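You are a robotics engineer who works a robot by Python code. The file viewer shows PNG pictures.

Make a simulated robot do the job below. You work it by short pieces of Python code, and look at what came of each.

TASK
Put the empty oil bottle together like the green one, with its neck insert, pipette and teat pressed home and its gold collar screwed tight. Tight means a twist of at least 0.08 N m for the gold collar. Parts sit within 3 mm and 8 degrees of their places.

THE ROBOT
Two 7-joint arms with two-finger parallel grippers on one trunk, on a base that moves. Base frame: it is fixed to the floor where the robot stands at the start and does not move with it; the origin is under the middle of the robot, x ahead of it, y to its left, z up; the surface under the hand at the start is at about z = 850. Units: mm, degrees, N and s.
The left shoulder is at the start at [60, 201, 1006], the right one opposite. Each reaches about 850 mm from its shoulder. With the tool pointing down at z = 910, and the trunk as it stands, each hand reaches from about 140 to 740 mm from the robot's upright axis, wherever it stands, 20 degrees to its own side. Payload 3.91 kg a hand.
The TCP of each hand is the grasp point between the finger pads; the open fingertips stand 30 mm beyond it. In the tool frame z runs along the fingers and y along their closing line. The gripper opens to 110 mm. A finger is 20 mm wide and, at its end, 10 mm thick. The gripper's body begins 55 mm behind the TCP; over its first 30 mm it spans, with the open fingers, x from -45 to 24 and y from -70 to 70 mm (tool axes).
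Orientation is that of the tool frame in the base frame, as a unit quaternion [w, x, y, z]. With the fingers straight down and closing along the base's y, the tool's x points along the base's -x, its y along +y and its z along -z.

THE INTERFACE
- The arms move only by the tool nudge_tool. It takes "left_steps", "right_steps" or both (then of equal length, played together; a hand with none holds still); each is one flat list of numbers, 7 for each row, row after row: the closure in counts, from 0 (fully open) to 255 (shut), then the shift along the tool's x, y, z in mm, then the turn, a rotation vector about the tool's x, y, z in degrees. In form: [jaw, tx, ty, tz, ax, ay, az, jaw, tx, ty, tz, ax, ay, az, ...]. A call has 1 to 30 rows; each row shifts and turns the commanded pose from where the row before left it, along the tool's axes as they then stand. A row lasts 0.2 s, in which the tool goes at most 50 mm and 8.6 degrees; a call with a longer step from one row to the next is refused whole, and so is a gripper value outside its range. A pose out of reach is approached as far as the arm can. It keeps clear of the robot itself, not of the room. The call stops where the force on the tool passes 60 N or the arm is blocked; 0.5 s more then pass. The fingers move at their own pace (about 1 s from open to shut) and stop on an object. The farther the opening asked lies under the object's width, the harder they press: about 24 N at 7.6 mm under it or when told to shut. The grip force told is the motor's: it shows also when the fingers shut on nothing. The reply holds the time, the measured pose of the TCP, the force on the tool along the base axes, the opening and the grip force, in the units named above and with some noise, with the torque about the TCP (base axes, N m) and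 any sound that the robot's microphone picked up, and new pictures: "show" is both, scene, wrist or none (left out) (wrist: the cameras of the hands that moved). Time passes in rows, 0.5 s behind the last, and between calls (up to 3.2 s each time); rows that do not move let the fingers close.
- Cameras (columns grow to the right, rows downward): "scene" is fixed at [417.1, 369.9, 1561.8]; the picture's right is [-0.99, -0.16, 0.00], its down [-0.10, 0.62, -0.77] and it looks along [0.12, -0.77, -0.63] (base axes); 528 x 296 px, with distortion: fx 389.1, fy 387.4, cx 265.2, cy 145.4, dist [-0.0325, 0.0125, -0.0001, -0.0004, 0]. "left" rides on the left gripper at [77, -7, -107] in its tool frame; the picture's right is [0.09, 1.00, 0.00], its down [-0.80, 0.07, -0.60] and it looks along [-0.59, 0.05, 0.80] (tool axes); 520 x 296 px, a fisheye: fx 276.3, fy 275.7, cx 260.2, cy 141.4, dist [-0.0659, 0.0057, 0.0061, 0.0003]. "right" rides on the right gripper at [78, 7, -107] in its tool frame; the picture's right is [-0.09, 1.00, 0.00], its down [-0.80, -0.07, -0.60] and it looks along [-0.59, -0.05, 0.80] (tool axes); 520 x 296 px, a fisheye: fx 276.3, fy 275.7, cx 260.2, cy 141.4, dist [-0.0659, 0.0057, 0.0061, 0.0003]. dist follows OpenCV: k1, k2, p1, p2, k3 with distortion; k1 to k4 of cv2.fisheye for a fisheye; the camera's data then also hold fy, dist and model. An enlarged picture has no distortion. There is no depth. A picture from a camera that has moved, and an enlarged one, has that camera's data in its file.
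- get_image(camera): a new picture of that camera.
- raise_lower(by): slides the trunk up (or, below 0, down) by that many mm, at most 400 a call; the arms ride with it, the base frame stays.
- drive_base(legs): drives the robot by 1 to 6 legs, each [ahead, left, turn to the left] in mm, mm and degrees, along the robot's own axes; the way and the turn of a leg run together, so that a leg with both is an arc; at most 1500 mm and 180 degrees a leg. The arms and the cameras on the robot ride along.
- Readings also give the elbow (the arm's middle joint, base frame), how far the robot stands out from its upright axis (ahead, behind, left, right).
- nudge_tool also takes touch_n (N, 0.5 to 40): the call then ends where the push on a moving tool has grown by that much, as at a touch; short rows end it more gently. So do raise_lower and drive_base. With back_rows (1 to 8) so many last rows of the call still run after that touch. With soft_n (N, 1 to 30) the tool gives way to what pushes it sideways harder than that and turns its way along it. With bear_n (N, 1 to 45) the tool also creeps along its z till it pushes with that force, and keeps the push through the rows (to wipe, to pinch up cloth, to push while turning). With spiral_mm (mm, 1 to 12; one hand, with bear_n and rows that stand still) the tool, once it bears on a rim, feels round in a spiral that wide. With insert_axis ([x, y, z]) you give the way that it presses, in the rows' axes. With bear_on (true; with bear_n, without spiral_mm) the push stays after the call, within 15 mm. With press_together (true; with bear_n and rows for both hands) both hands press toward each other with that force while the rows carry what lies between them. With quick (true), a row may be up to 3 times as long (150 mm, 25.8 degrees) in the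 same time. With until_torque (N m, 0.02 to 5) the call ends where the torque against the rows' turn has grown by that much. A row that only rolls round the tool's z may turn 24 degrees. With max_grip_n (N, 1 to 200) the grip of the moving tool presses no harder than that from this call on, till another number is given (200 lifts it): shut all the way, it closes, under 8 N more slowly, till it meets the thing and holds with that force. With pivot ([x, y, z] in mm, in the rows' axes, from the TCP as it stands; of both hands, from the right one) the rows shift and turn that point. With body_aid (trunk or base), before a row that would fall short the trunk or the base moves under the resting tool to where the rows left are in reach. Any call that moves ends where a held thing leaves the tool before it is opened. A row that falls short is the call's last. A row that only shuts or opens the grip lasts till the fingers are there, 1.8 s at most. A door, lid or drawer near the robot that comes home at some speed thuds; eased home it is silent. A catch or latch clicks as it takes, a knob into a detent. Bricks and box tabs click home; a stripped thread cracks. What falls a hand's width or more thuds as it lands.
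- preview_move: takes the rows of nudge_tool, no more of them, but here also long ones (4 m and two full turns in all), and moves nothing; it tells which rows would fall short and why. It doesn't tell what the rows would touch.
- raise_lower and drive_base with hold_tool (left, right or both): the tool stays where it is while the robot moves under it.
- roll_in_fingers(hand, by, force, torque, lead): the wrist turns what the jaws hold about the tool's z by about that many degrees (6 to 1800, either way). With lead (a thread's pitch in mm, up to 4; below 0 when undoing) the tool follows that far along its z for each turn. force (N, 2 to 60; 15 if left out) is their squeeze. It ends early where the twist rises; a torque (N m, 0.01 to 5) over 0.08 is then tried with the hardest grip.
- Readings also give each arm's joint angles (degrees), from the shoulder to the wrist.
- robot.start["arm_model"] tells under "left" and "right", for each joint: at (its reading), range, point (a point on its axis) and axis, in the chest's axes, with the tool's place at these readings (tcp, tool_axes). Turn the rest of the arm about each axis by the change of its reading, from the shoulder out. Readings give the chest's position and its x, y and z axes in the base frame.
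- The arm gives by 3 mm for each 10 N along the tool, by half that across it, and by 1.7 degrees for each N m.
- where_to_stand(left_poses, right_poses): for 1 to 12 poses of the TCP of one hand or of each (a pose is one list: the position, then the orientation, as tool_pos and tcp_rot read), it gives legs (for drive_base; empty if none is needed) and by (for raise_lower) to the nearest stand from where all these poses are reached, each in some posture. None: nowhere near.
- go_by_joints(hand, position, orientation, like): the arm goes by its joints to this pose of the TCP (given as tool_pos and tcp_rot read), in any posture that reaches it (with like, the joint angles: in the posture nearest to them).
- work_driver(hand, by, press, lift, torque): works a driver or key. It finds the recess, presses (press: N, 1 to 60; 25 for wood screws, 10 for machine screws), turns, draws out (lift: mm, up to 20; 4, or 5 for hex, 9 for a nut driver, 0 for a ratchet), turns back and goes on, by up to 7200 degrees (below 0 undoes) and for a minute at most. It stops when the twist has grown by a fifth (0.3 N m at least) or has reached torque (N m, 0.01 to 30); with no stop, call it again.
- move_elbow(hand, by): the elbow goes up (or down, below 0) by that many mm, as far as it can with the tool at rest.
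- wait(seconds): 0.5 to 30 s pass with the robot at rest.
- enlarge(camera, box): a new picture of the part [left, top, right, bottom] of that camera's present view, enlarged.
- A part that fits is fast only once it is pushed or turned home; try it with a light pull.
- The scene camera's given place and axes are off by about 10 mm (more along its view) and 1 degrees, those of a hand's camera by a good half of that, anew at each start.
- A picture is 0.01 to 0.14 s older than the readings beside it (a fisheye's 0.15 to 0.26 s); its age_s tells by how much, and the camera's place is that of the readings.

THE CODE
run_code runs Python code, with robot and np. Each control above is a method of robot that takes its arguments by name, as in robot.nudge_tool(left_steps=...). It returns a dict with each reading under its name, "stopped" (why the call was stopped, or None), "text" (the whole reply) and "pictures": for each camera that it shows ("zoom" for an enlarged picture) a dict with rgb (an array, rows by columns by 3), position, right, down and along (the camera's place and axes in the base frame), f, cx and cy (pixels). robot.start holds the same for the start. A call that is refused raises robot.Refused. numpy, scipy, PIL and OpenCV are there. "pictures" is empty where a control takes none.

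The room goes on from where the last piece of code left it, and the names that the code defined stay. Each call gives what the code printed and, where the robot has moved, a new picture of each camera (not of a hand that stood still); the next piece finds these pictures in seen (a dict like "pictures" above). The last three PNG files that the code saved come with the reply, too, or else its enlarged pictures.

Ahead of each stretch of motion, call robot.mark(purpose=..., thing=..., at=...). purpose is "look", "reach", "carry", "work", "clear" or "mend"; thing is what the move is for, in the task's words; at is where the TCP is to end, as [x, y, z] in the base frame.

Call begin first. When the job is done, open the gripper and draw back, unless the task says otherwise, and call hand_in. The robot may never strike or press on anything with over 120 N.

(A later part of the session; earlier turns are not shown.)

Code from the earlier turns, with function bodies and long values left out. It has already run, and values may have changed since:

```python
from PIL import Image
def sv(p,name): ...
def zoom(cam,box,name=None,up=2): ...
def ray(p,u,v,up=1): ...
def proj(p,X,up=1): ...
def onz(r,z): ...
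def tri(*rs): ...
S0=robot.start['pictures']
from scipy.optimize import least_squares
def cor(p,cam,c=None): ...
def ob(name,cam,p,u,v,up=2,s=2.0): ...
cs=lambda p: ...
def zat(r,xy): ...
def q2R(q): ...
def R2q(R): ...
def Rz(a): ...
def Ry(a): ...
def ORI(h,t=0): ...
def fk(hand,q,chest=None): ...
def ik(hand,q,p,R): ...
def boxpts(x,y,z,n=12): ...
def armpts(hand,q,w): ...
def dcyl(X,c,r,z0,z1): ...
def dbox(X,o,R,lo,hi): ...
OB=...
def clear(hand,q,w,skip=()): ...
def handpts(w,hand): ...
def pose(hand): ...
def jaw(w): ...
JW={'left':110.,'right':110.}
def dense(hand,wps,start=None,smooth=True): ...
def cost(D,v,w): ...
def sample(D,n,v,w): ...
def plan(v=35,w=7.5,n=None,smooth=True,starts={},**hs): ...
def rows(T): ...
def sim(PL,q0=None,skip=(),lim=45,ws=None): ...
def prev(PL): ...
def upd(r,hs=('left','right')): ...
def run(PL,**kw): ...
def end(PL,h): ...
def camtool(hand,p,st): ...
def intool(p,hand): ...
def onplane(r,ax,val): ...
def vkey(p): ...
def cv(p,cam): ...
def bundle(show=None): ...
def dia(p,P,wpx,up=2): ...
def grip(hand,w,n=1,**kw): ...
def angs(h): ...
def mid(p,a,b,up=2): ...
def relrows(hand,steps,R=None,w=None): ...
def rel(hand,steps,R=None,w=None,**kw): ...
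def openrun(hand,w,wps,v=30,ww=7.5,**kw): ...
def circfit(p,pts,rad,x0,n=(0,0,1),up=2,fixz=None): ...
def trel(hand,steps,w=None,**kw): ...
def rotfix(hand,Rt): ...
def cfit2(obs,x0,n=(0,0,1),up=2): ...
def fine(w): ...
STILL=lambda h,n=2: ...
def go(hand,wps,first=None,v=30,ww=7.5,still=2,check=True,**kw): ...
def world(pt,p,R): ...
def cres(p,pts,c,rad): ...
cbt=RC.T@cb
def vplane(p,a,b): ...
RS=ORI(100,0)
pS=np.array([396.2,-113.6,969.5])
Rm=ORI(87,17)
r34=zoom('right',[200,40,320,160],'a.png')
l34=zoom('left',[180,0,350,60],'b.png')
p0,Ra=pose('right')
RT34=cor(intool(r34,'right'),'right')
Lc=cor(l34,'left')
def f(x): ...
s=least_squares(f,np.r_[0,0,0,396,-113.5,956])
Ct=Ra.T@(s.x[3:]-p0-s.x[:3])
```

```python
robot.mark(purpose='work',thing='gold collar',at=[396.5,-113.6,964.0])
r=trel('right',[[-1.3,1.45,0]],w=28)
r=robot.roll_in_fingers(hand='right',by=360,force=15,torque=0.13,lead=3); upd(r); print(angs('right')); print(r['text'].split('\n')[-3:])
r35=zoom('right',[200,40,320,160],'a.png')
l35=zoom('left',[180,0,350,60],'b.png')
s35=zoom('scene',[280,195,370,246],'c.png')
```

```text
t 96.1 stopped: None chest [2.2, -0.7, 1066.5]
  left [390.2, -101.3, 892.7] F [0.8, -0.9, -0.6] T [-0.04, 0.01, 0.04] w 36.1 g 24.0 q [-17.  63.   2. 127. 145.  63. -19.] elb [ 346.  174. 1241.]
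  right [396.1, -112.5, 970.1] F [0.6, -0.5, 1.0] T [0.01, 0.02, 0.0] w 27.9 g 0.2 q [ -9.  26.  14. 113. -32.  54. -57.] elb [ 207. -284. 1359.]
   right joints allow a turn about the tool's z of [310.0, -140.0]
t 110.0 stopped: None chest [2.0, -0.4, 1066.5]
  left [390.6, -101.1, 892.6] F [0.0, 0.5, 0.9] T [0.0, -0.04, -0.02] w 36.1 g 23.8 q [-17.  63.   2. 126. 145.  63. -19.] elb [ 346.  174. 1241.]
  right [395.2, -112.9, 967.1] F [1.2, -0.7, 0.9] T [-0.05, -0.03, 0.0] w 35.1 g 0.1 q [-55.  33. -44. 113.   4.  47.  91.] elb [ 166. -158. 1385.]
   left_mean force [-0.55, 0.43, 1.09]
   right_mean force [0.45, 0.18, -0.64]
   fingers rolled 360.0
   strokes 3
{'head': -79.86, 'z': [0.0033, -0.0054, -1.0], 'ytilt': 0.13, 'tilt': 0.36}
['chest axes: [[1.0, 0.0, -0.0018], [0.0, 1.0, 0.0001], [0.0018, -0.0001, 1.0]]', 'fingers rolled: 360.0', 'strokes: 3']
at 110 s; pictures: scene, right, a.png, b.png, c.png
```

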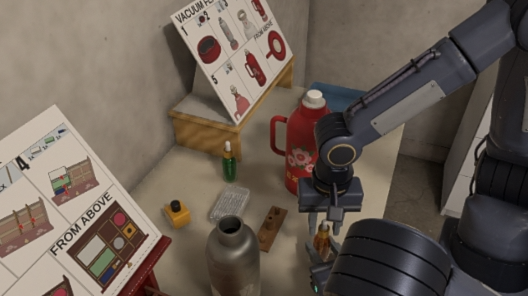

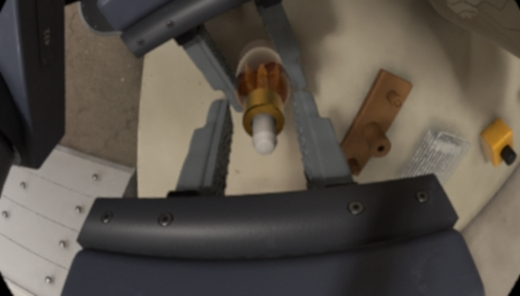

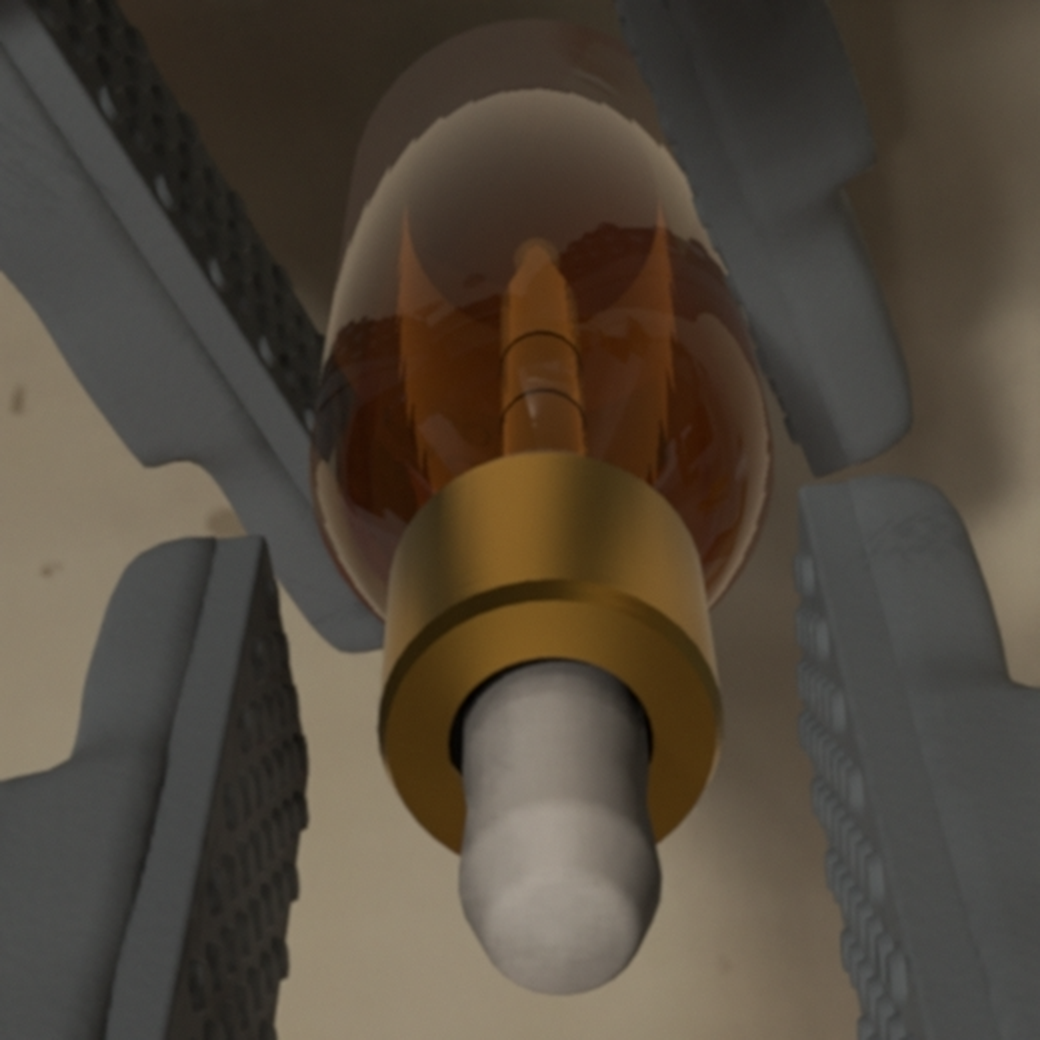

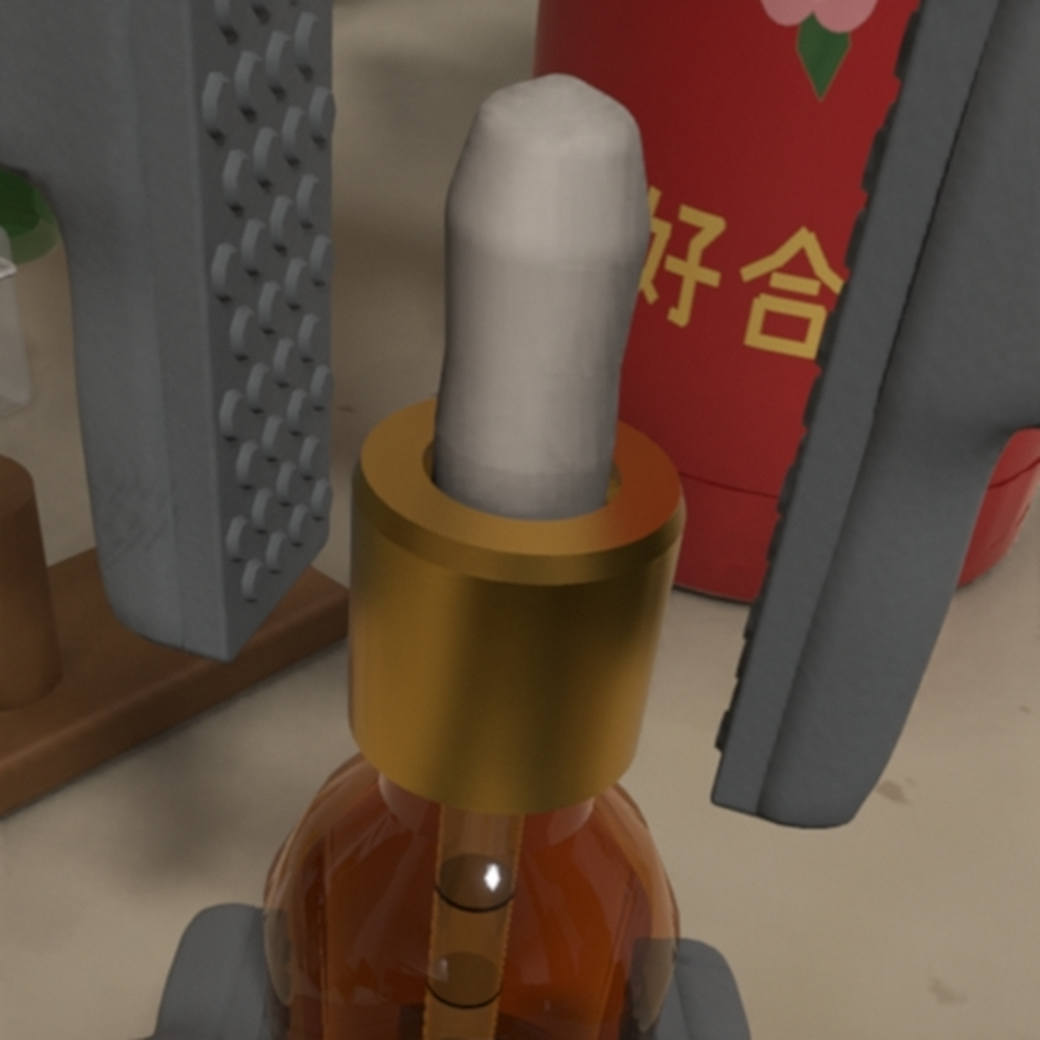

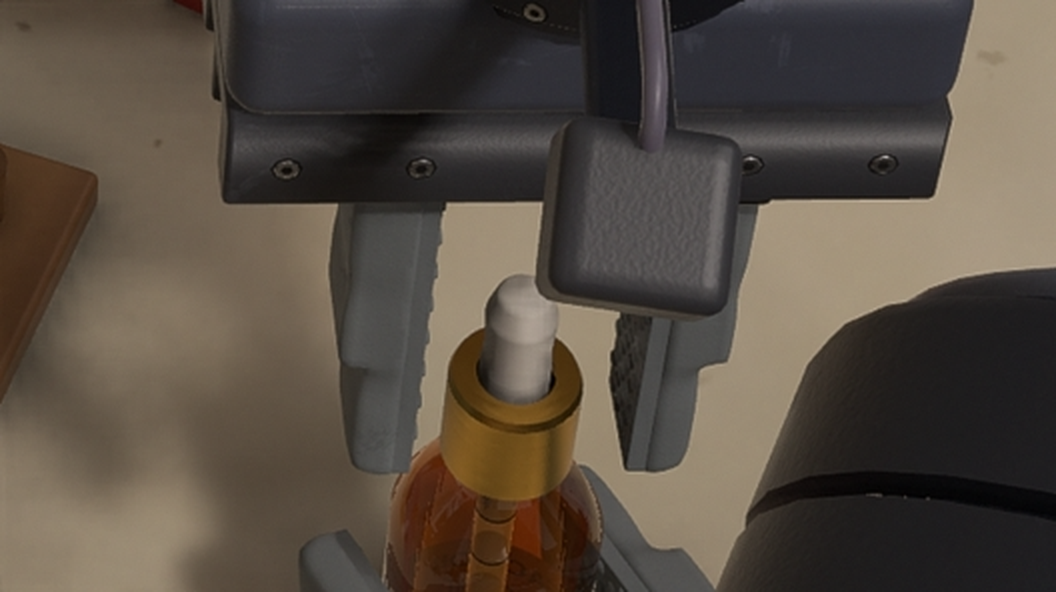

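```python
robot.mark(purpose='work',thing='gold collar',at=[396.0,-113.0,964.0])
r=robot.roll_in_fingers(hand='right',by=600,force=15,torque=0.13,lead=3); upd(r); print(angs('right')); print(r['text'].split('\n')[-4:])
r36=zoom('right',[200,40,320,160],'a.png')
l36=zoom('left',[180,0,350,60],'b.png')
s36=zoom('scene',[280,195,370,246],'c.png')
```

```text
t 132.9 stopped: the twist at the wrist rose to the torque asked for chest [2.0, -0.5, 1066.5]
  left [390.7, -101.5, 892.5] F [-0.7, -0.8, 1.1] T [0.0, -0.01, 0.01] w 36.1 g 24.2 q [-17.  63.   2. 126. 145.  63. -19.] elb [ 346.  174. 1241.]
  right [396.5, -112.0, 964.5] F [0.3, -0.2, -0.9] T [-0.02, 0.0, 0.02] w 34.7 g 0.1 q [-42.  29. -28. 112.  -8.  48.  44.] elb [ 181. -199. 1381.]
   left_mean force [0.09, -0.63, 0.98]
   right_mean force [0.25, 0.5, -0.49]
   fingers rolled 356.0
   strokes 5
{'head': -21.32, 'z': [-0.0066, -0.0028, -1.0], 'ytilt': -0.29, 'tilt': 0.41}
['chest axes: [[1.0, 0.0, -0.0018], [0.0, 1.0, 0.0002], [0.0018, -0.0002, 1.0]]', 'fingers rolled: 356.0', 'strokes: 5', 'stopped: the twist at the wrist rose to the torque asked for']
at 133 s; pictures: scene, right, a.png, b.png, c.png
```

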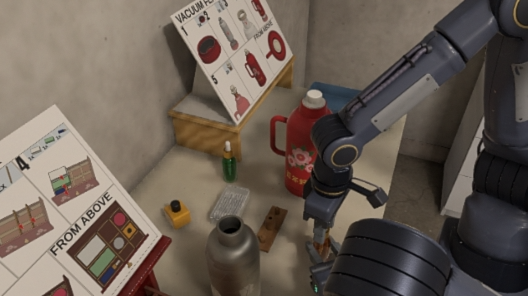

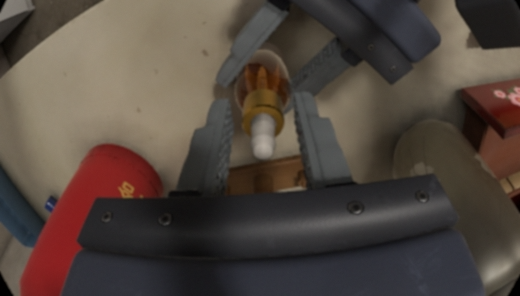

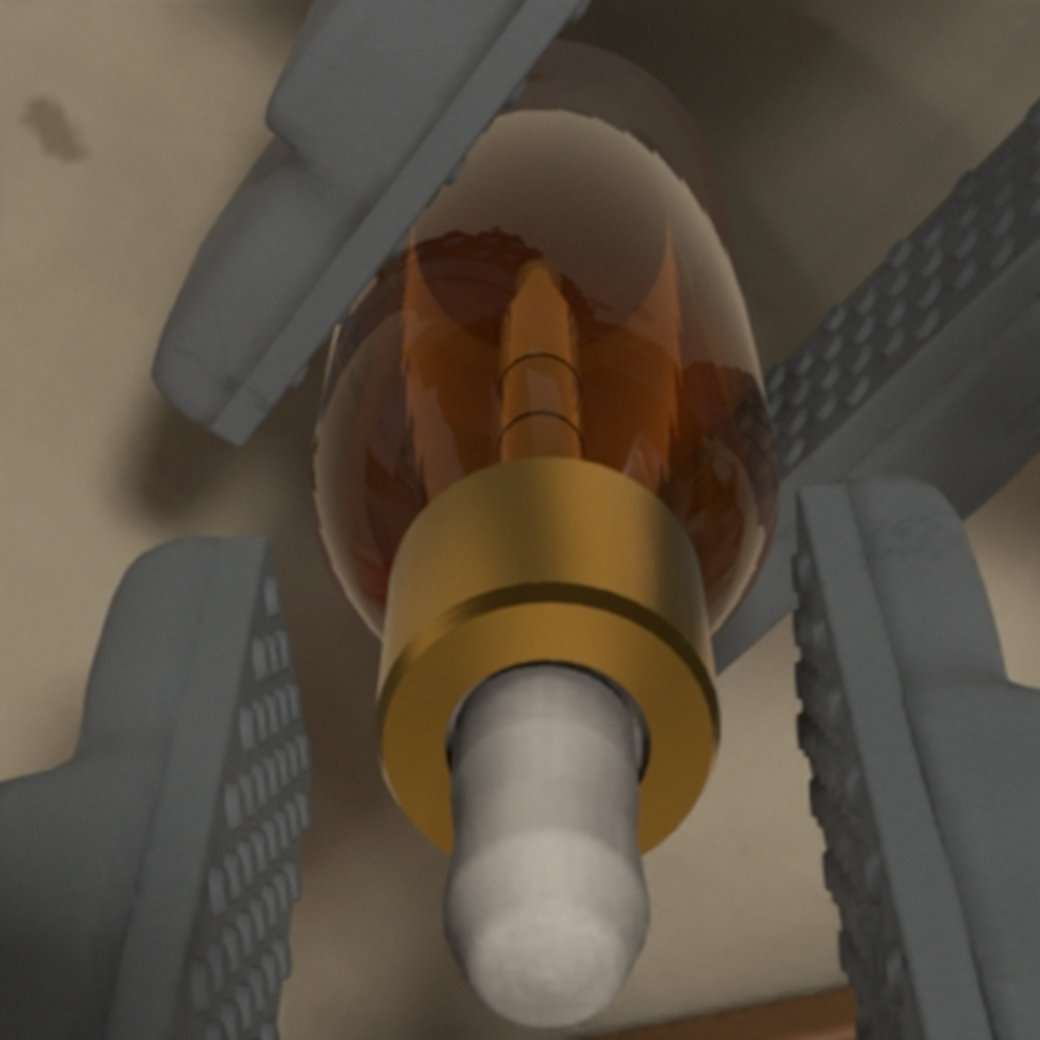

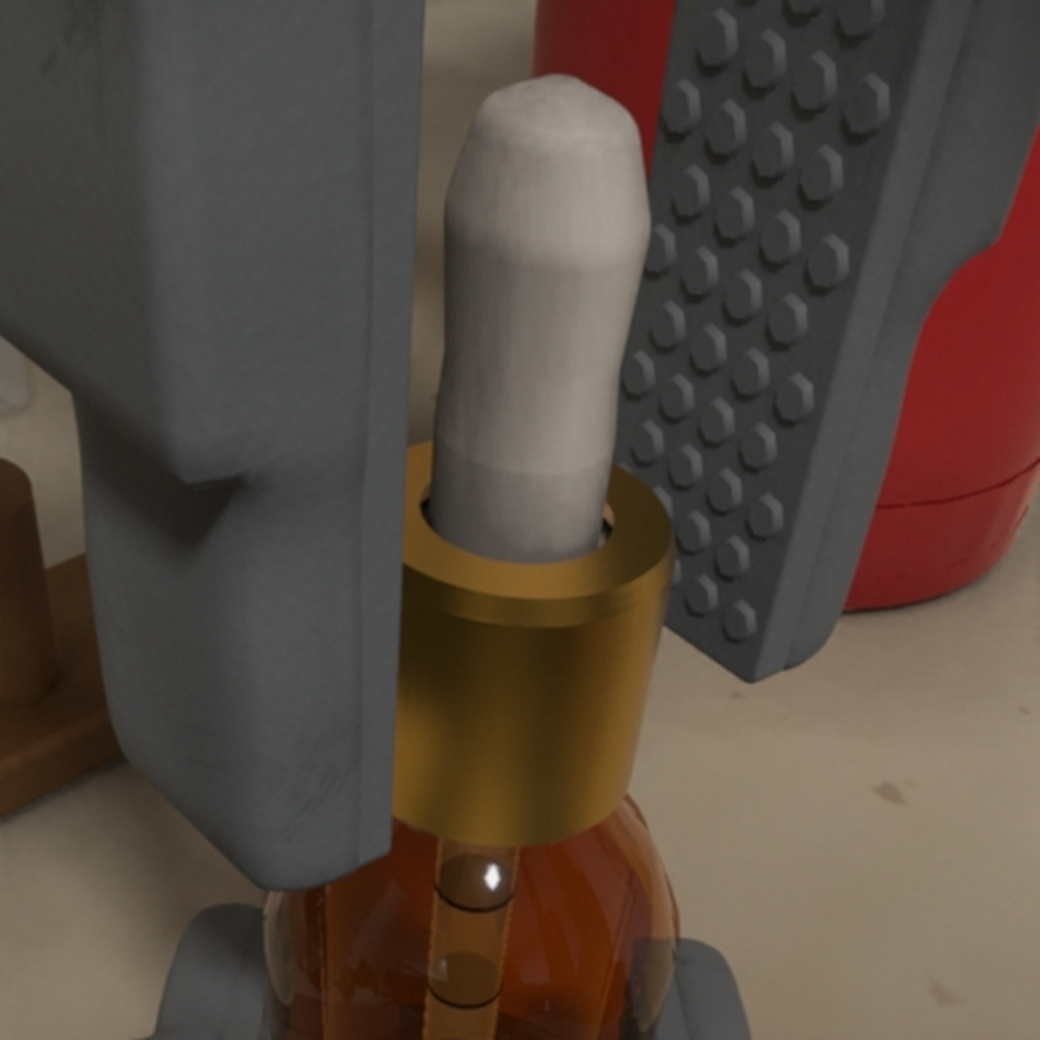

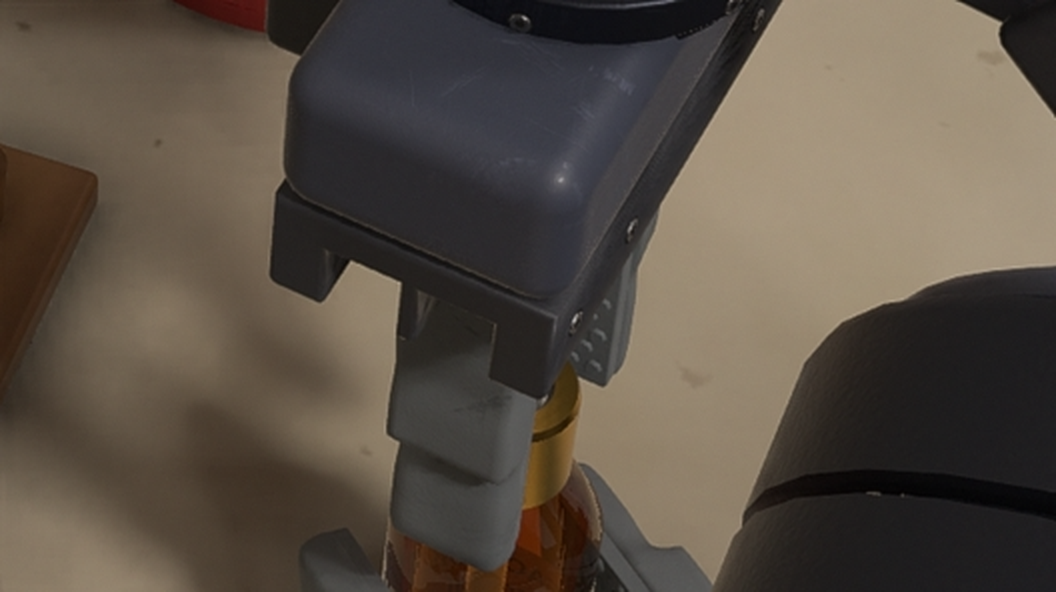

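```python
robot.mark(purpose='work',thing='gold collar',at=list(map(float,pose('right')[0])))
r=robot.nudge_tool(right_steps=[255,0,0,0,0,0,0],max_grip_n=15); JW['right']=0; upd(r)
r=robot.nudge_tool(right_steps=[255,0,0,0,0,0,0.5]*12,until_torque=0.15); upd(r); print(angs('right'))
T=[]
for i in range(3):
    r=robot.wait(seconds=0.5)
    c=np.array([396.5,-113.5,940.])
    T.append([ (np.array(r[h+'_torque'])+np.cross((np.array(r[h+'_tool_pos'])-c)/1000,r[h+'_mean force']))[2] for h in ('right','left')])
print(np.round(T,3).tolist(),np.mean(T,0).round(3).tolist()); upd(r)
```

```text
t 134.1 stopped: None chest [1.9, -0.5, 1066.6]
  left [390.7, -101.5, 892.5] F [0.3, 0.1, 1.3] T [0.04, -0.08, 0.0] w 36.1 g 23.9 q [-17.  63.   2. 126. 145.  63. -19.] elb [ 346.  174. 1241.]
  right [395.9, -112.2, 965.3] F [0.3, 0.5, 2.3] T [0.03, -0.02, 0.03] w 21.7 g 14.6 q [-42.  29. -28. 112.  -8.  48.  43.] elb [ 180. -197. 1383.]
   left_mean force [0.07, -0.24, 0.79]
   right_mean force [-0.32, 0.16, 0.22]
   right joints allow a turn about the tool's z of [190.0, -260.0]
t 136.7 stopped: stopped in row 7 (right hand): the torque grew by the amount asked; the commanded pose is now the measured one chest [2.1, -0.6, 1066.4]
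  left [390.8, -103.3, 892.9] F [-0.8, -1.4, -0.1] T [0.04, -0.01, 0.04] w 36.1 g 23.5 q [-17.  63.   2. 126. 145.  63. -19.] elb [ 350.  173. 1241.]
  right [395.6, -112.5, 965.4] F [-0.3, 0.2, -0.1] T [-0.03, 0.0, -0.05] w 21.7 g 14.6 q [-43.  29. -29. 112.  -7.  48.  45.] elb [ 181. -200. 1379.]
   right joints allow a turn about the tool's z of [180.0, -270.0]
   stopped in row 7 (right hand) the torque grew by the amount asked; the commanded pose is now the measured one
{'head': -24.01, 'z': [-0.0122, 0.0005, -0.9999], 'ytilt': -0.26, 'tilt': 0.7}
[[-0.05, 0.034], [-0.031, 0.084], [-0.071, 0.037]] [-0.051, 0.052]
t 138.3 stopped: None chest [2.1, -0.5, 1066.5]
  left [390.7, -103.2, 893.0] F [-0.8, -0.4, -0.5] T [0.01, -0.02, 0.04] w 36.1 g 23.8 q [-17.  63.   2. 126. 145.  63. -19.] elb [ 350.  173. 1241.]
  right [395.5, -112.3, 965.5] F [0.3, 0.3, 0.5] T [-0.01, -0.04, -0.07] w 21.7 g 13.4 q [-43.  29. -29. 112.  -7.  48.  45.] elb [ 181. -195. 1384.]
   left_mean force [0.38, -0.18, -0.45]
   right_mean force [0.29, 0.27, -0.13]
at 138 s; pictures: scene, right
```

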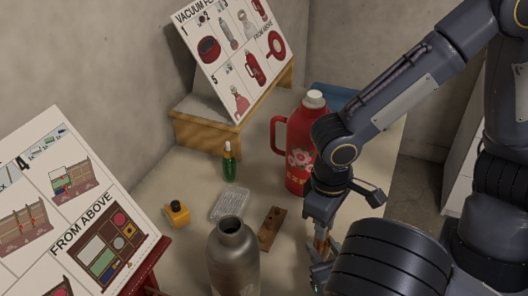

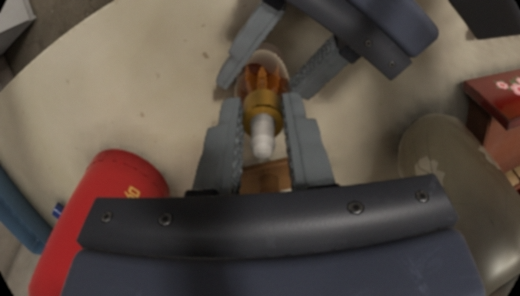

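```python
p0,Ra=pose('right')
RG=ORI(42,24); gp=np.array([396.3,-113.6,943.]); pG=gp-RG[:,2]*22
RB2=ORI(-55,24); BOT0=np.array([730.8,-297.3,850.]); pE=BOT0+[0,0,93]-RB2[:,2]*22
wps1=[((p0+pG)/2+[0,0,0.5],ORI(10,10),33),(pG,RG,33)]
JW['right']=33; P=plan(right=wps1); q1=sim(P,ws={'left':37})
wps2=[(pG+[0,0,45],RG,22),(pG+[45,-10,95],ORI(28,24),22),([570,-165,1065],ORI(-12,24),22),(pE+[-40,50,85],ORI(-46,24),22),(pE+[-2,3,38],RB2,22),(pE+[0,0,8],RB2,22)]
pl,Rl=pose('left'); JW['left']=64
wl=[(pl-Rl[:,2]*45+[0,0,5],Rl,64),(pl-Rl[:,2]*65+[0,0,40],Rl,64)]
P2=plan(right=wps2,left=wl,starts={'right':(pG,RG,22)},v=30); sim(P2,q1,skip=('bottle',)); JW['left']=0; JW['right']=0
robot.mark(purpose='reach',thing='oil bottle',at=list(map(float,pG)))
r=go('right',wps1,first=33,check=False)
r37=zoom('right',[180,0,340,160],'a.png')
l37=zoom('left',[180,0,350,60],'b.png')
```

```text
rows 11 near: {('right', 'bottle'): (6, 'finger', 8)} arm-arm (16, 'cam', 'body', 4)
   right q [-18.  16.  -7. 129. -14.  19. -22.] elbow [ 150. -286. 1382.]
rows 20 near: {('right', 'green'): (34, 'body', 20), ('left', 'table'): (15, 'box', 0), ('left', 'rack'): (23, 'wrist', 2)} arm-arm (27, 'body', 'finger', 0)
   right q [ -8.  68. -28.  32. -14.  67.  57.] elbow [ 370. -203. 1203.]
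   left q [-13.  47.   0. 139. 139.  61. -16.] elbow [ 303.  227. 1301.]
t 141.4 stopped: None chest [2.0, -0.8, 1066.5]
  left [390.8, -103.5, 892.9] F [0.1, -0.7, -0.4] T [0.01, -0.02, -0.01] w 36.1 g 23.9 q [-17.  63.   2. 126. 144.  63. -19.] elb [ 349.  174. 1240.]
  right [389.8, -119.8, 962.8] F [-0.3, 1.0, -0.1] T [0.0, 0.03, -0.03] w 33.8 g 0.1 q [-18.  16.  -7. 129. -14.  19. -22.] elb [ 149. -287. 1382.]
   left_mean force [0.65, -0.12, -0.07]
   right_mean force [-0.07, 0.65, 0.27]
   right joints allow a turn about the tool's z of [270.0, -200.0]
{'head': 42.39, 'z': [0.3031, 0.2729, -0.913], 'ytilt': -0.18, 'tilt': 24.07}
at 141 s; pictures: scene, right, a.png, b.png
```

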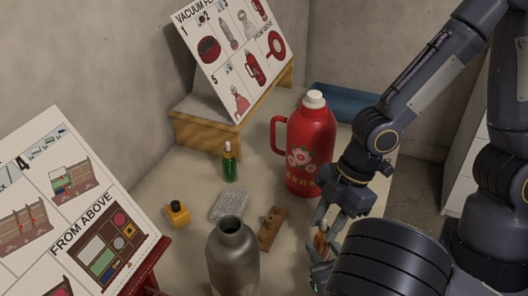

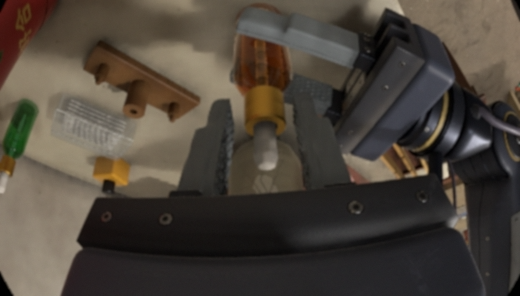

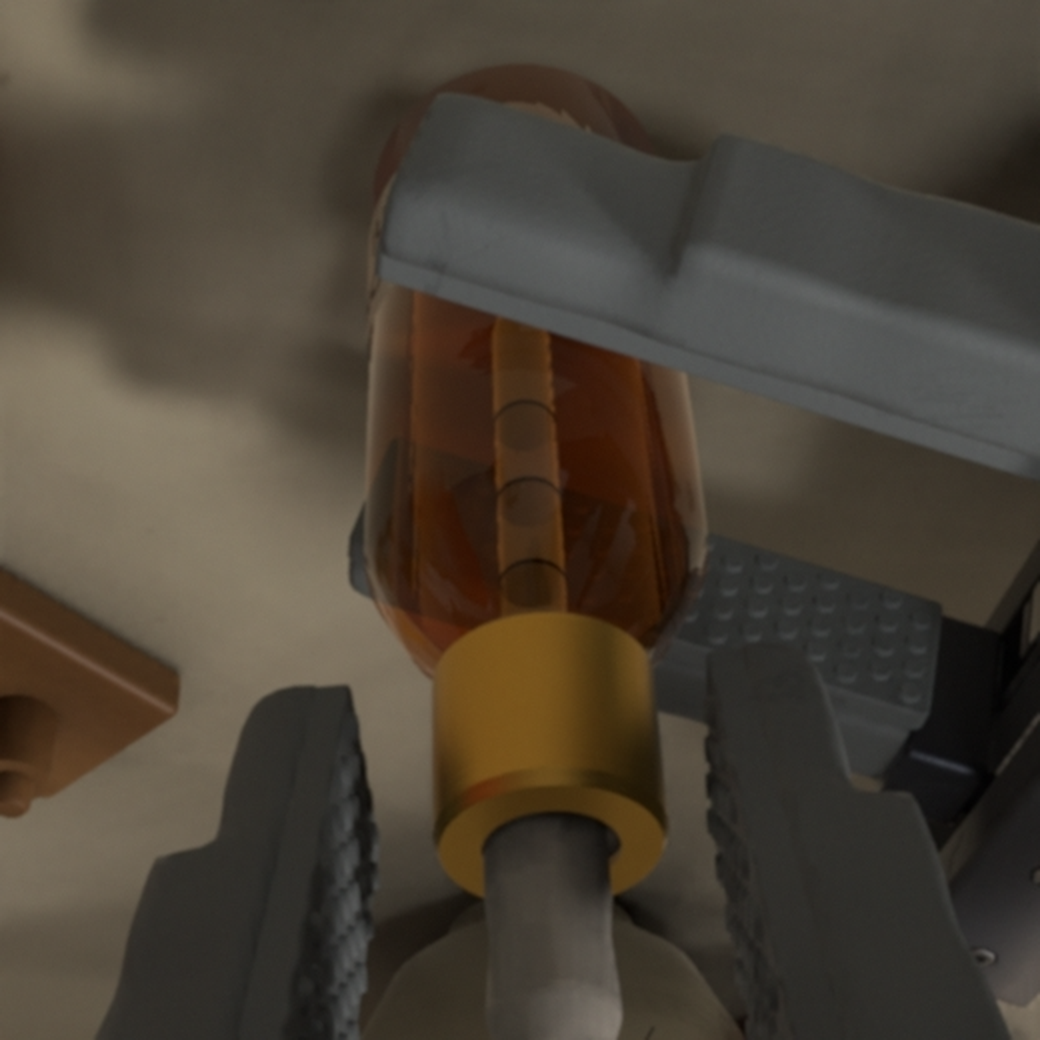

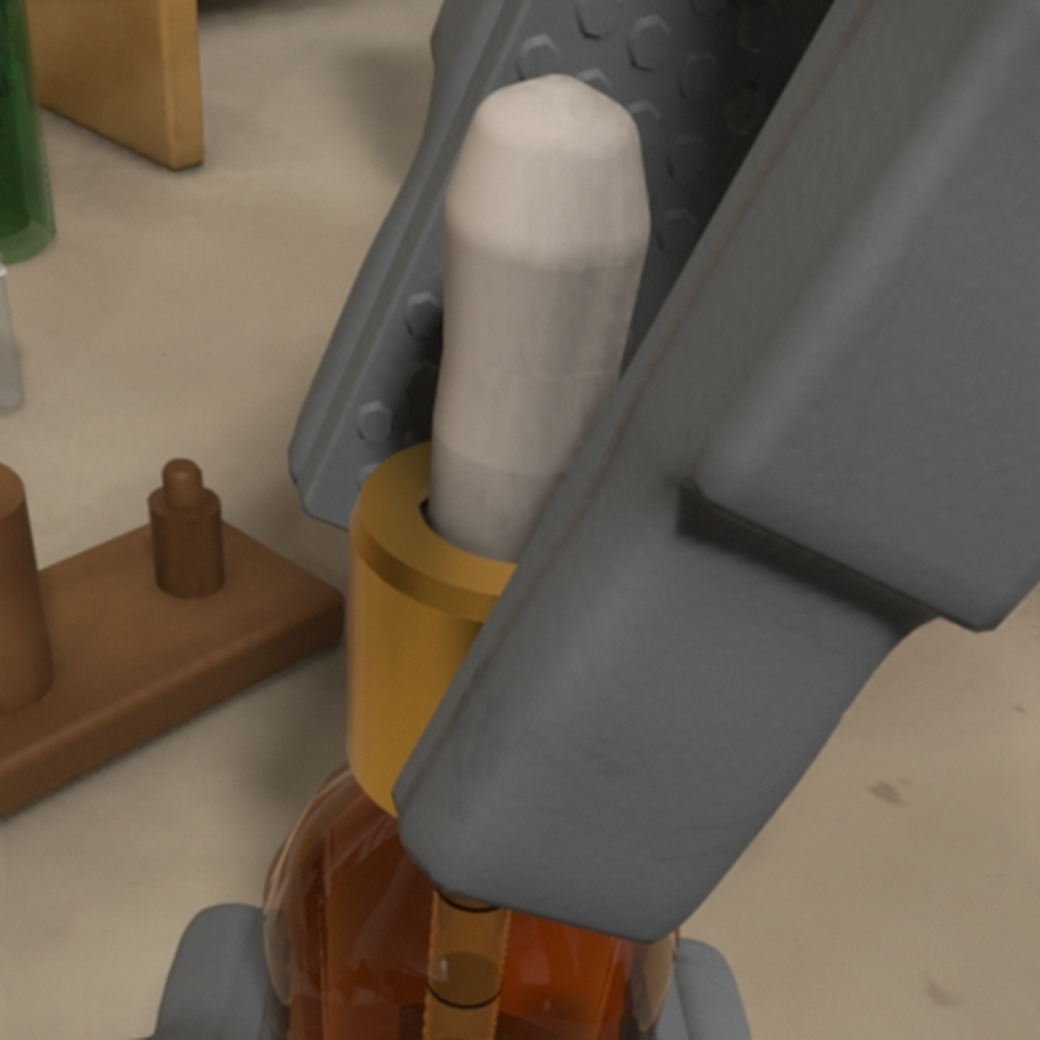

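```python
robot.mark(purpose='clear',thing='oil bottle',at=list(map(float,pose('left')[0])))
r=robot.nudge_tool(left_steps=[jaw(64),0,0,0,0,0,0]); JW['left']=64; upd(r)
robot.mark(purpose='reach',thing='oil bottle',at=list(map(float,pG)))
r=robot.nudge_tool(right_steps=[jaw(29),0,0.9,0,0,0,0, 255,0,0,0,0,0,0],max_grip_n=18); JW['right']=0; upd(r)
r38=zoom('right',[180,0,340,160],'a.png')
l38=zoom('left',[160,0,370,190],'b.png')
```

```text
t 142.4 stopped: None chest [1.9, -0.8, 1066.5]
  left [390.5, -102.1, 891.3] F [-0.2, 0.1, 1.4] T [0.0, -0.01, -0.04] w 64.1 g 0.1 q [-17.  63.   2. 126. 144.  63. -19.] elb [ 349.  174. 1240.]
  right [389.8, -119.7, 962.9] F [-1.0, 0.5, -0.5] T [-0.03, 0.03, -0.01] w 33.8 g 0.0 q [-18.  16.  -7. 129. -14.  19. -22.] elb [ 149. -287. 1382.]
   left_mean force [0.12, 0.33, -0.14]
   right_mean force [-0.22, 0.28, -0.3]
   left joints allow a turn about the tool's z of [210.0, -250.0]
t 143.5 stopped: None chest [2.0, -0.8, 1066.5]
  left [390.6, -102.2, 891.4] F [-0.9, -0.2, 0.4] T [-0.02, 0.03, -0.02] w 64.1 g 0.0 q [-17.  63.   2. 126. 144.  63. -19.] elb [ 349.  174. 1240.]
  right [389.1, -119.8, 962.7] F [0.3, -0.1, 0.7] T [0.01, 0.0, 0.01] w 22.0 g 16.4 q [-18.  16.  -7. 129. -14.  19. -21.] elb [ 147. -287. 1383.]
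   right joints allow a turn about the tool's z of [270.0, -200.0]
at 144 s; pictures: scene, right, left, a.png, b.png
```

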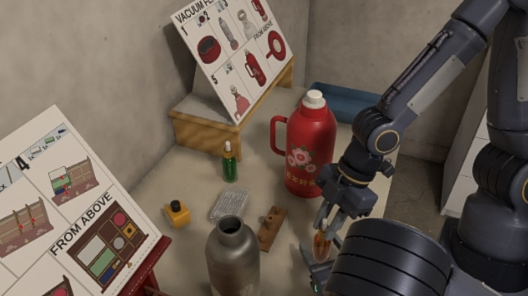

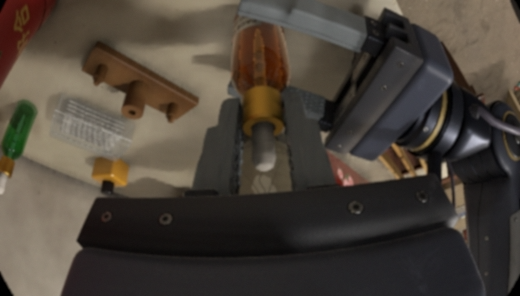

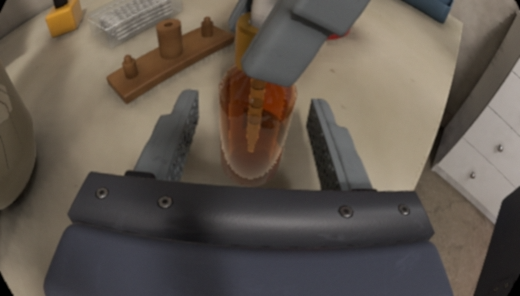

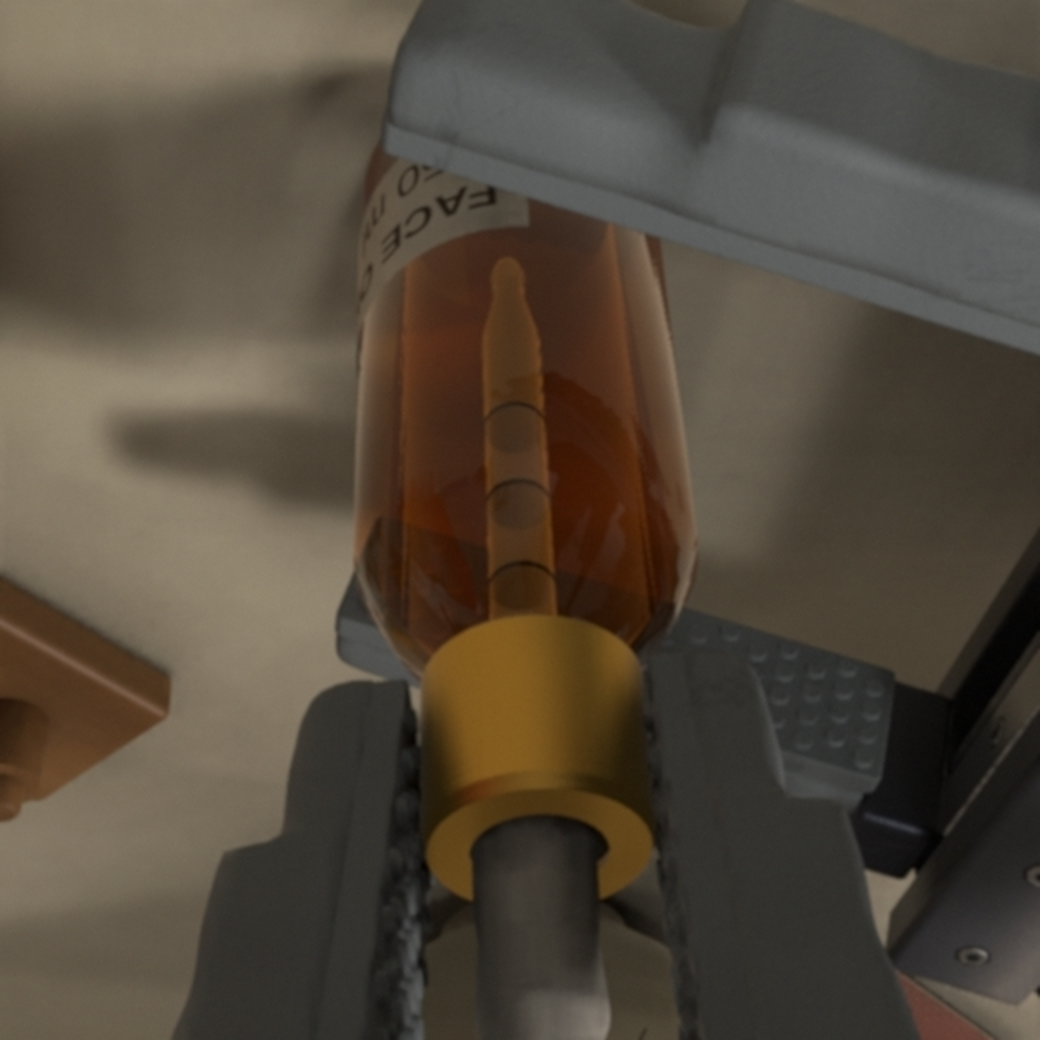

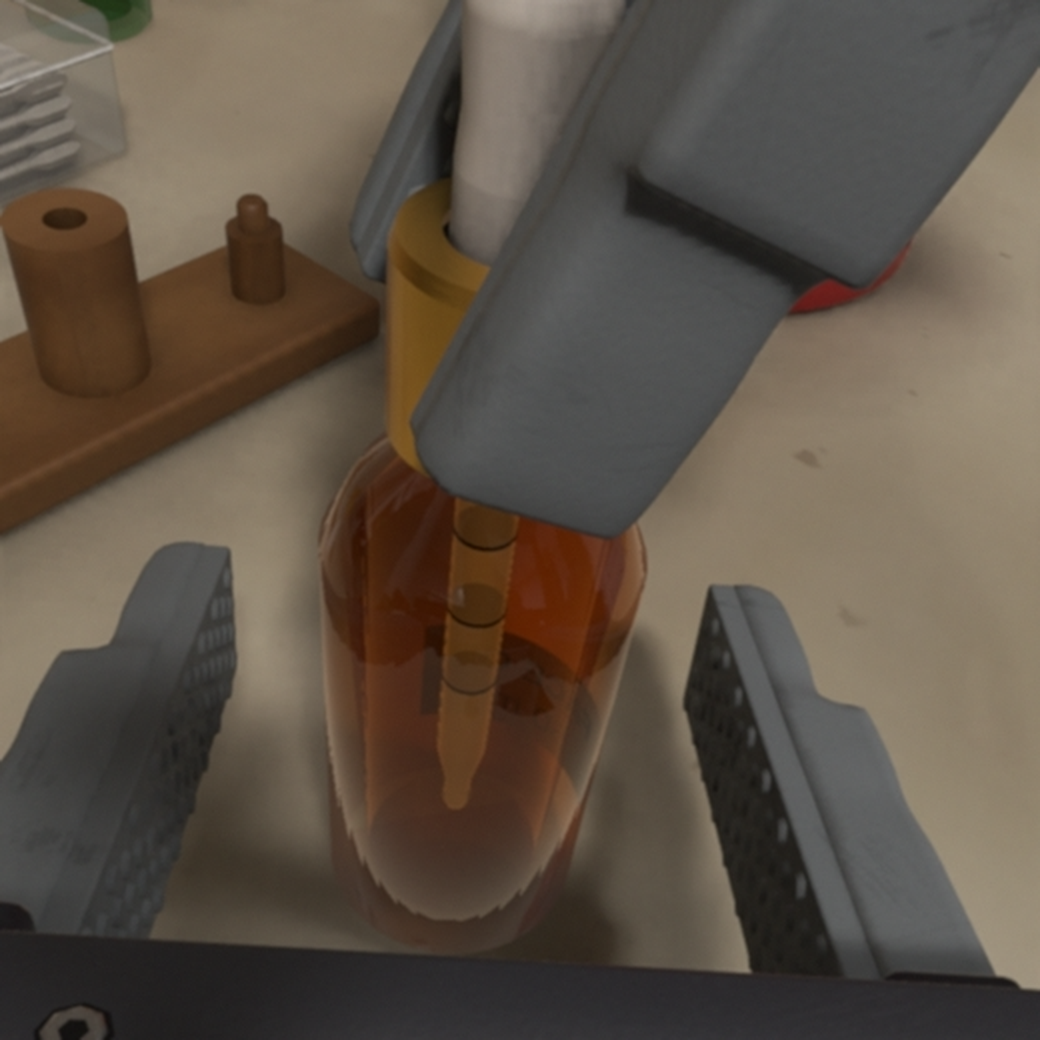

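```python
p0,Ra=pose('right'); pl,Rl=pose('left')
RB2=Rz(-96)@Ra; pE=BOT0+[0,0,92.7]-RB2[:,2]*22
wps2=[(p0+[0,0,35],Ra,0),(p0+[3,-1,72],Rz(-3)@Ra,0),(p0+[60,-14,104],Rz(-20)@Ra,0),([570,-165,1068],Rz(-54)@Ra,0),(pE+[-35,52,85],Rz(-88)@Ra,0),(pE+[-2,3,38],RB2,0),(pE+[0,0,8],RB2,0)]
wl=[(pl-Rl[:,2]*45+[0,0,5],Rl,64),(pl-Rl[:,2]*60+[0,0,38],Rl,64)]
P2=plan(right=wps2,left=wl,v=30); sim(P2,skip=('bottle',))
mn={}
for p,R in zip(*P2['right'][:2]):
    c=p+R[:,2]*22; X=np.array([c-[0,0,k] for k in (20,50,93)])
    for k in ('green','perf','buds','stand','shelf','steel','red'): mn[k]=min(mn.get(k,1e9),round(OB[k](X).min()-19))
print(mn)
t=robot.preview_move(**{h+'_steps':rows(T) for h,T in P2.items()})['text']; print(t)
if 'every row is in reach' in t and min(mn.values())>20:
    robot.mark(purpose='carry',thing='oil bottle',at=list(map(float,pE)))
    r=run(P2); print(angs('right'),pE)
    if r['stopped'] is None:
        r=rel('right',[[0,0,-2.5],[0,0,-1.5]]+[[0,0,-1]]*8,touch_n=2.5)
    r39=zoom('right',[180,0,340,160],'a.png')
    s39=zoom('scene',[160,125,260,190],'b.png')
```

```text
rows 20 near: {('right', 'green'): (33, 'body', 20), ('left', 'table'): (14, 'box', 1), ('left', 'rack'): (21, 'wrist', 0)} arm-arm (34, 'cam', 'body', 0)
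   right q [ -8.  67. -26.  33. -16.  67.  56.] elbow [ 368. -206. 1206.]
   left q [-13.  49.   0. 138. 139.  61. -16.] elbow [ 307.  223. 1297.]
{'green': 50, 'perf': 57, 'buds': 48, 'stand': 48, 'shelf': 72, 'steel': 89, 'red': 120}
every row is in reach
t 147.9 stopped: None chest [2.2, -0.4, 1066.7]
  right [725.9, -288.7, 972.1] F [-1.1, -0.4, -0.4] T [0.0, 0.02, 0.0] w 22.0 g 16.4 q [ -8.  66. -25.  34. -17.  66.  56.] elb [ 363. -206. 1212.]
  left [364.0, -51.5, 947.8] F [0.7, 0.5, -0.3] T [0.02, 0.0, 0.02] w 64.1 g 0.0 q [-14.  48.   0. 138. 139.  61. -16.] elb [ 306.  226. 1299.]
   left joints allow a turn about the tool's z of [210.0, -240.0]
   right joints allow a turn about the tool's z of [120.0, -230.0]
{'head': -53.55, 'z': [0.243, -0.3223, -0.9149], 'ytilt': 0.25, 'tilt': 23.81} [ 725.51 -290.12  962.81]
t 150.6 stopped: stopped in row 10 (right hand): the force on the tool changed by as much as was asked; the commanded pose now lies on the row's line, as far along as the tool got chest [2.2, -0.3, 1066.7]
  left [364.1, -51.5, 947.6] F [0.2, 0.3, 0.5] T [0.0, 0.01, 0.01] w 64.1 g 0.1 q [-14.  48.   0. 138. 139.  61. -16.] elb [ 304.  226. 1301.]
  right [726.4, -289.8, 964.6] F [-0.3, 0.5, 1.4] T [0.03, -0.01, -0.01] w 22.0 g 16.6 q [ -8.  67. -25.  34. -17.  66.  57.] elb [ 369. -209. 1208.]
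   right joints allow a turn about the tool's z of [120.0, -240.0]
   stopped in row 10 (right hand) the force on the tool changed by as much as was asked; the commanded pose now lies on the row's line, as far along as the tool got
at 151 s; pictures: scene, right, left, a.png, b.png
```

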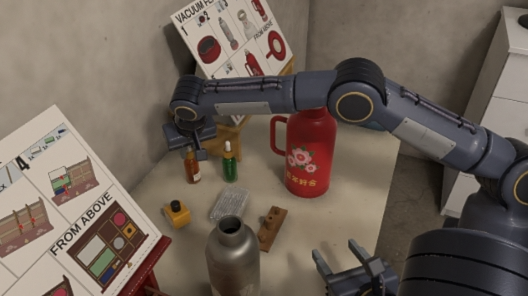

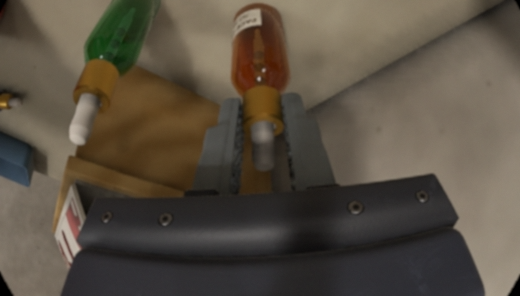

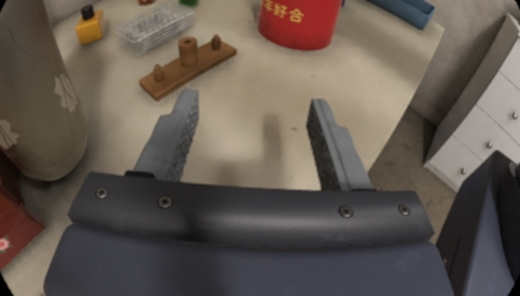

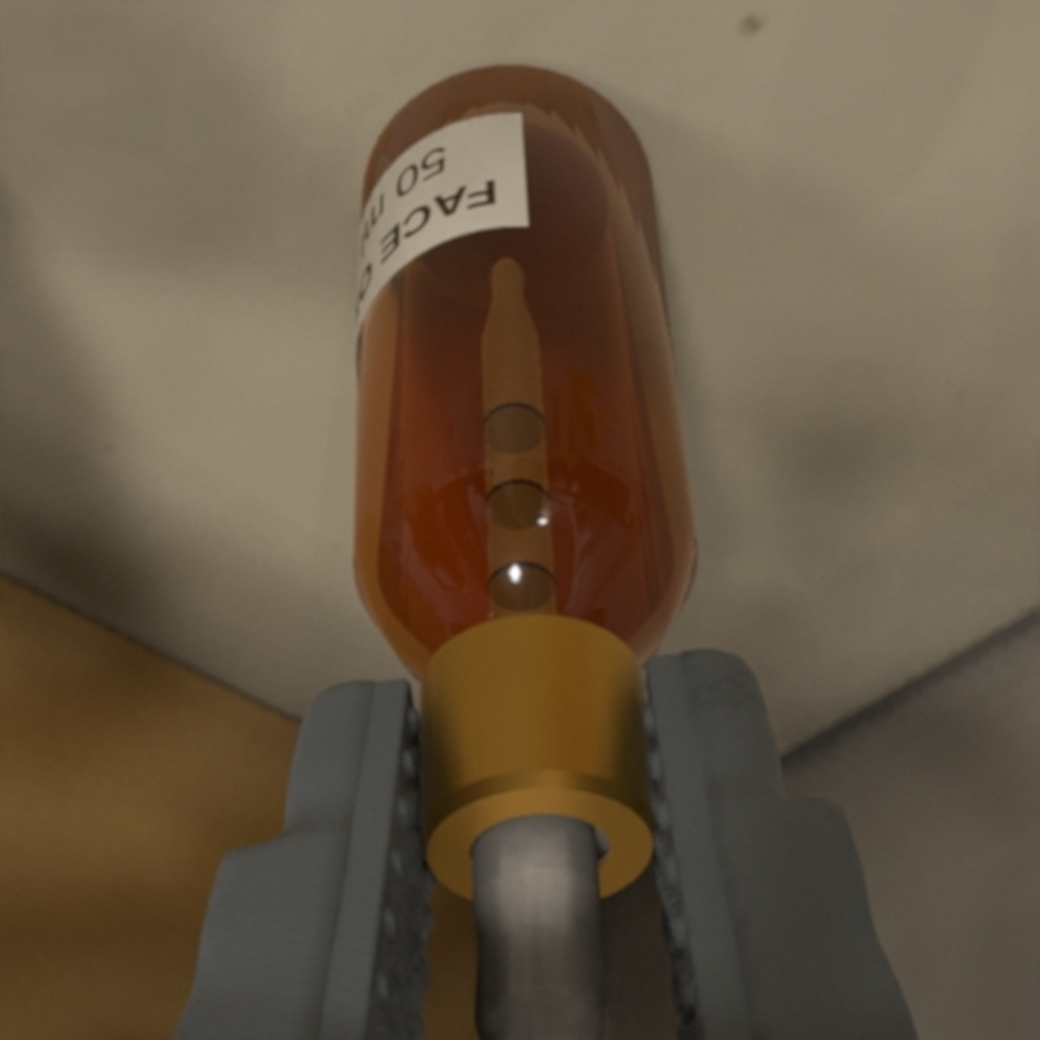

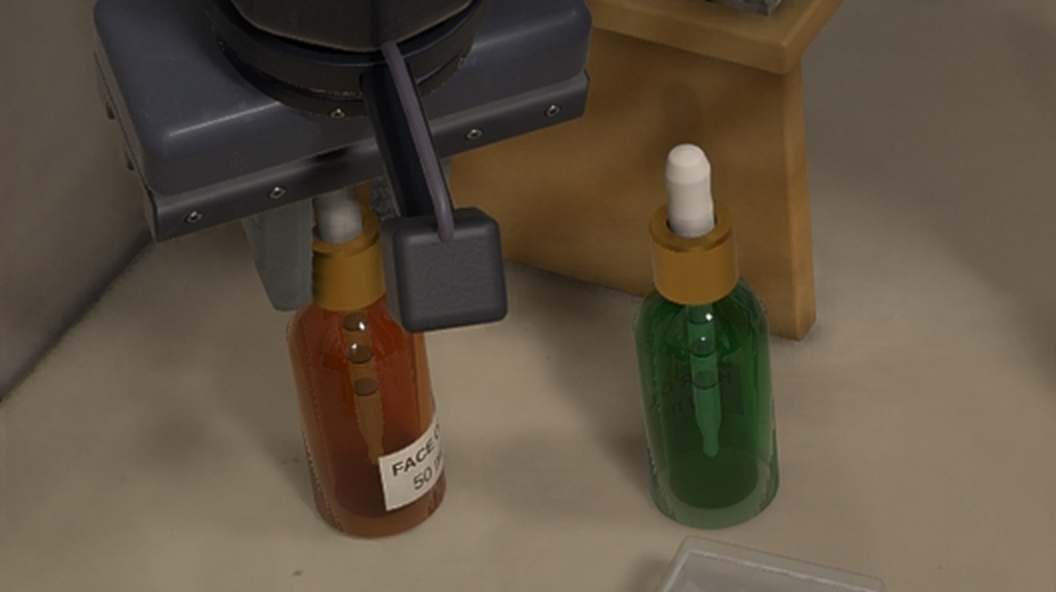

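```python
p0,Ra=pose('right'); pF=np.array([640.,-200.,1100.])
robot.mark(purpose='clear',thing='oil bottle',at=list(map(float,pF)))
r=go('right',[(p0-Ra[:,2]*60,Ra,48),(pF,Ra,70)],first=44,v=30)
s40=zoom('scene',[165,128,260,190],'a.png')
r40=zoom('right',[140,0,330,110],'b.png')
a=np.asarray(S0['scene']['rgb']).astype(np.uint8); b=np.asarray(robot.get_image(camera='scene')['pictures']['scene']['rgb']).astype(np.uint8)
Image.fromarray(np.vstack([a,b])).resize((1056,1184),Image.LANCZOS).save('c.png')
```

```text
rows 8 near: {('right', 'green'): (28, 'body', 0)} arm-arm (171, 'body', 'upper', 0)
   right q [-27.  48. -28.  55. -21.  73.  65.] elbow [ 282. -171. 1320.]
t 153.6 stopped: None chest [1.9, -0.1, 1066.7]
  left [364.1, -51.3, 947.6] F [-0.8, -0.2, 0.2] T [0.02, 0.0, -0.05] w 64.1 g 0.0 q [-14.  48.   0. 138. 139.  61. -16.] elb [ 304.  226. 1301.]
  right [639.0, -198.2, 1098.7] F [-0.5, 0.1, -0.3] T [0.01, 0.02, 0.02] w 70.9 g 0.0 q [-28.  47. -29.  56. -21.  72.  65.] elb [ 279. -170. 1320.]
   left_mean force [-0.32, 0.26, -0.32]
   right_mean force [-0.16, 0.38, 0.17]
   right joints allow a turn about the tool's z of [130.0, -250.0]
{'head': -53.34, 'z': [0.2502, -0.3293, -0.9105], 'ytilt': 0.25, 'tilt': 24.43}
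at 154 s; pictures: scene, right, a.png, b.png, c.png
```

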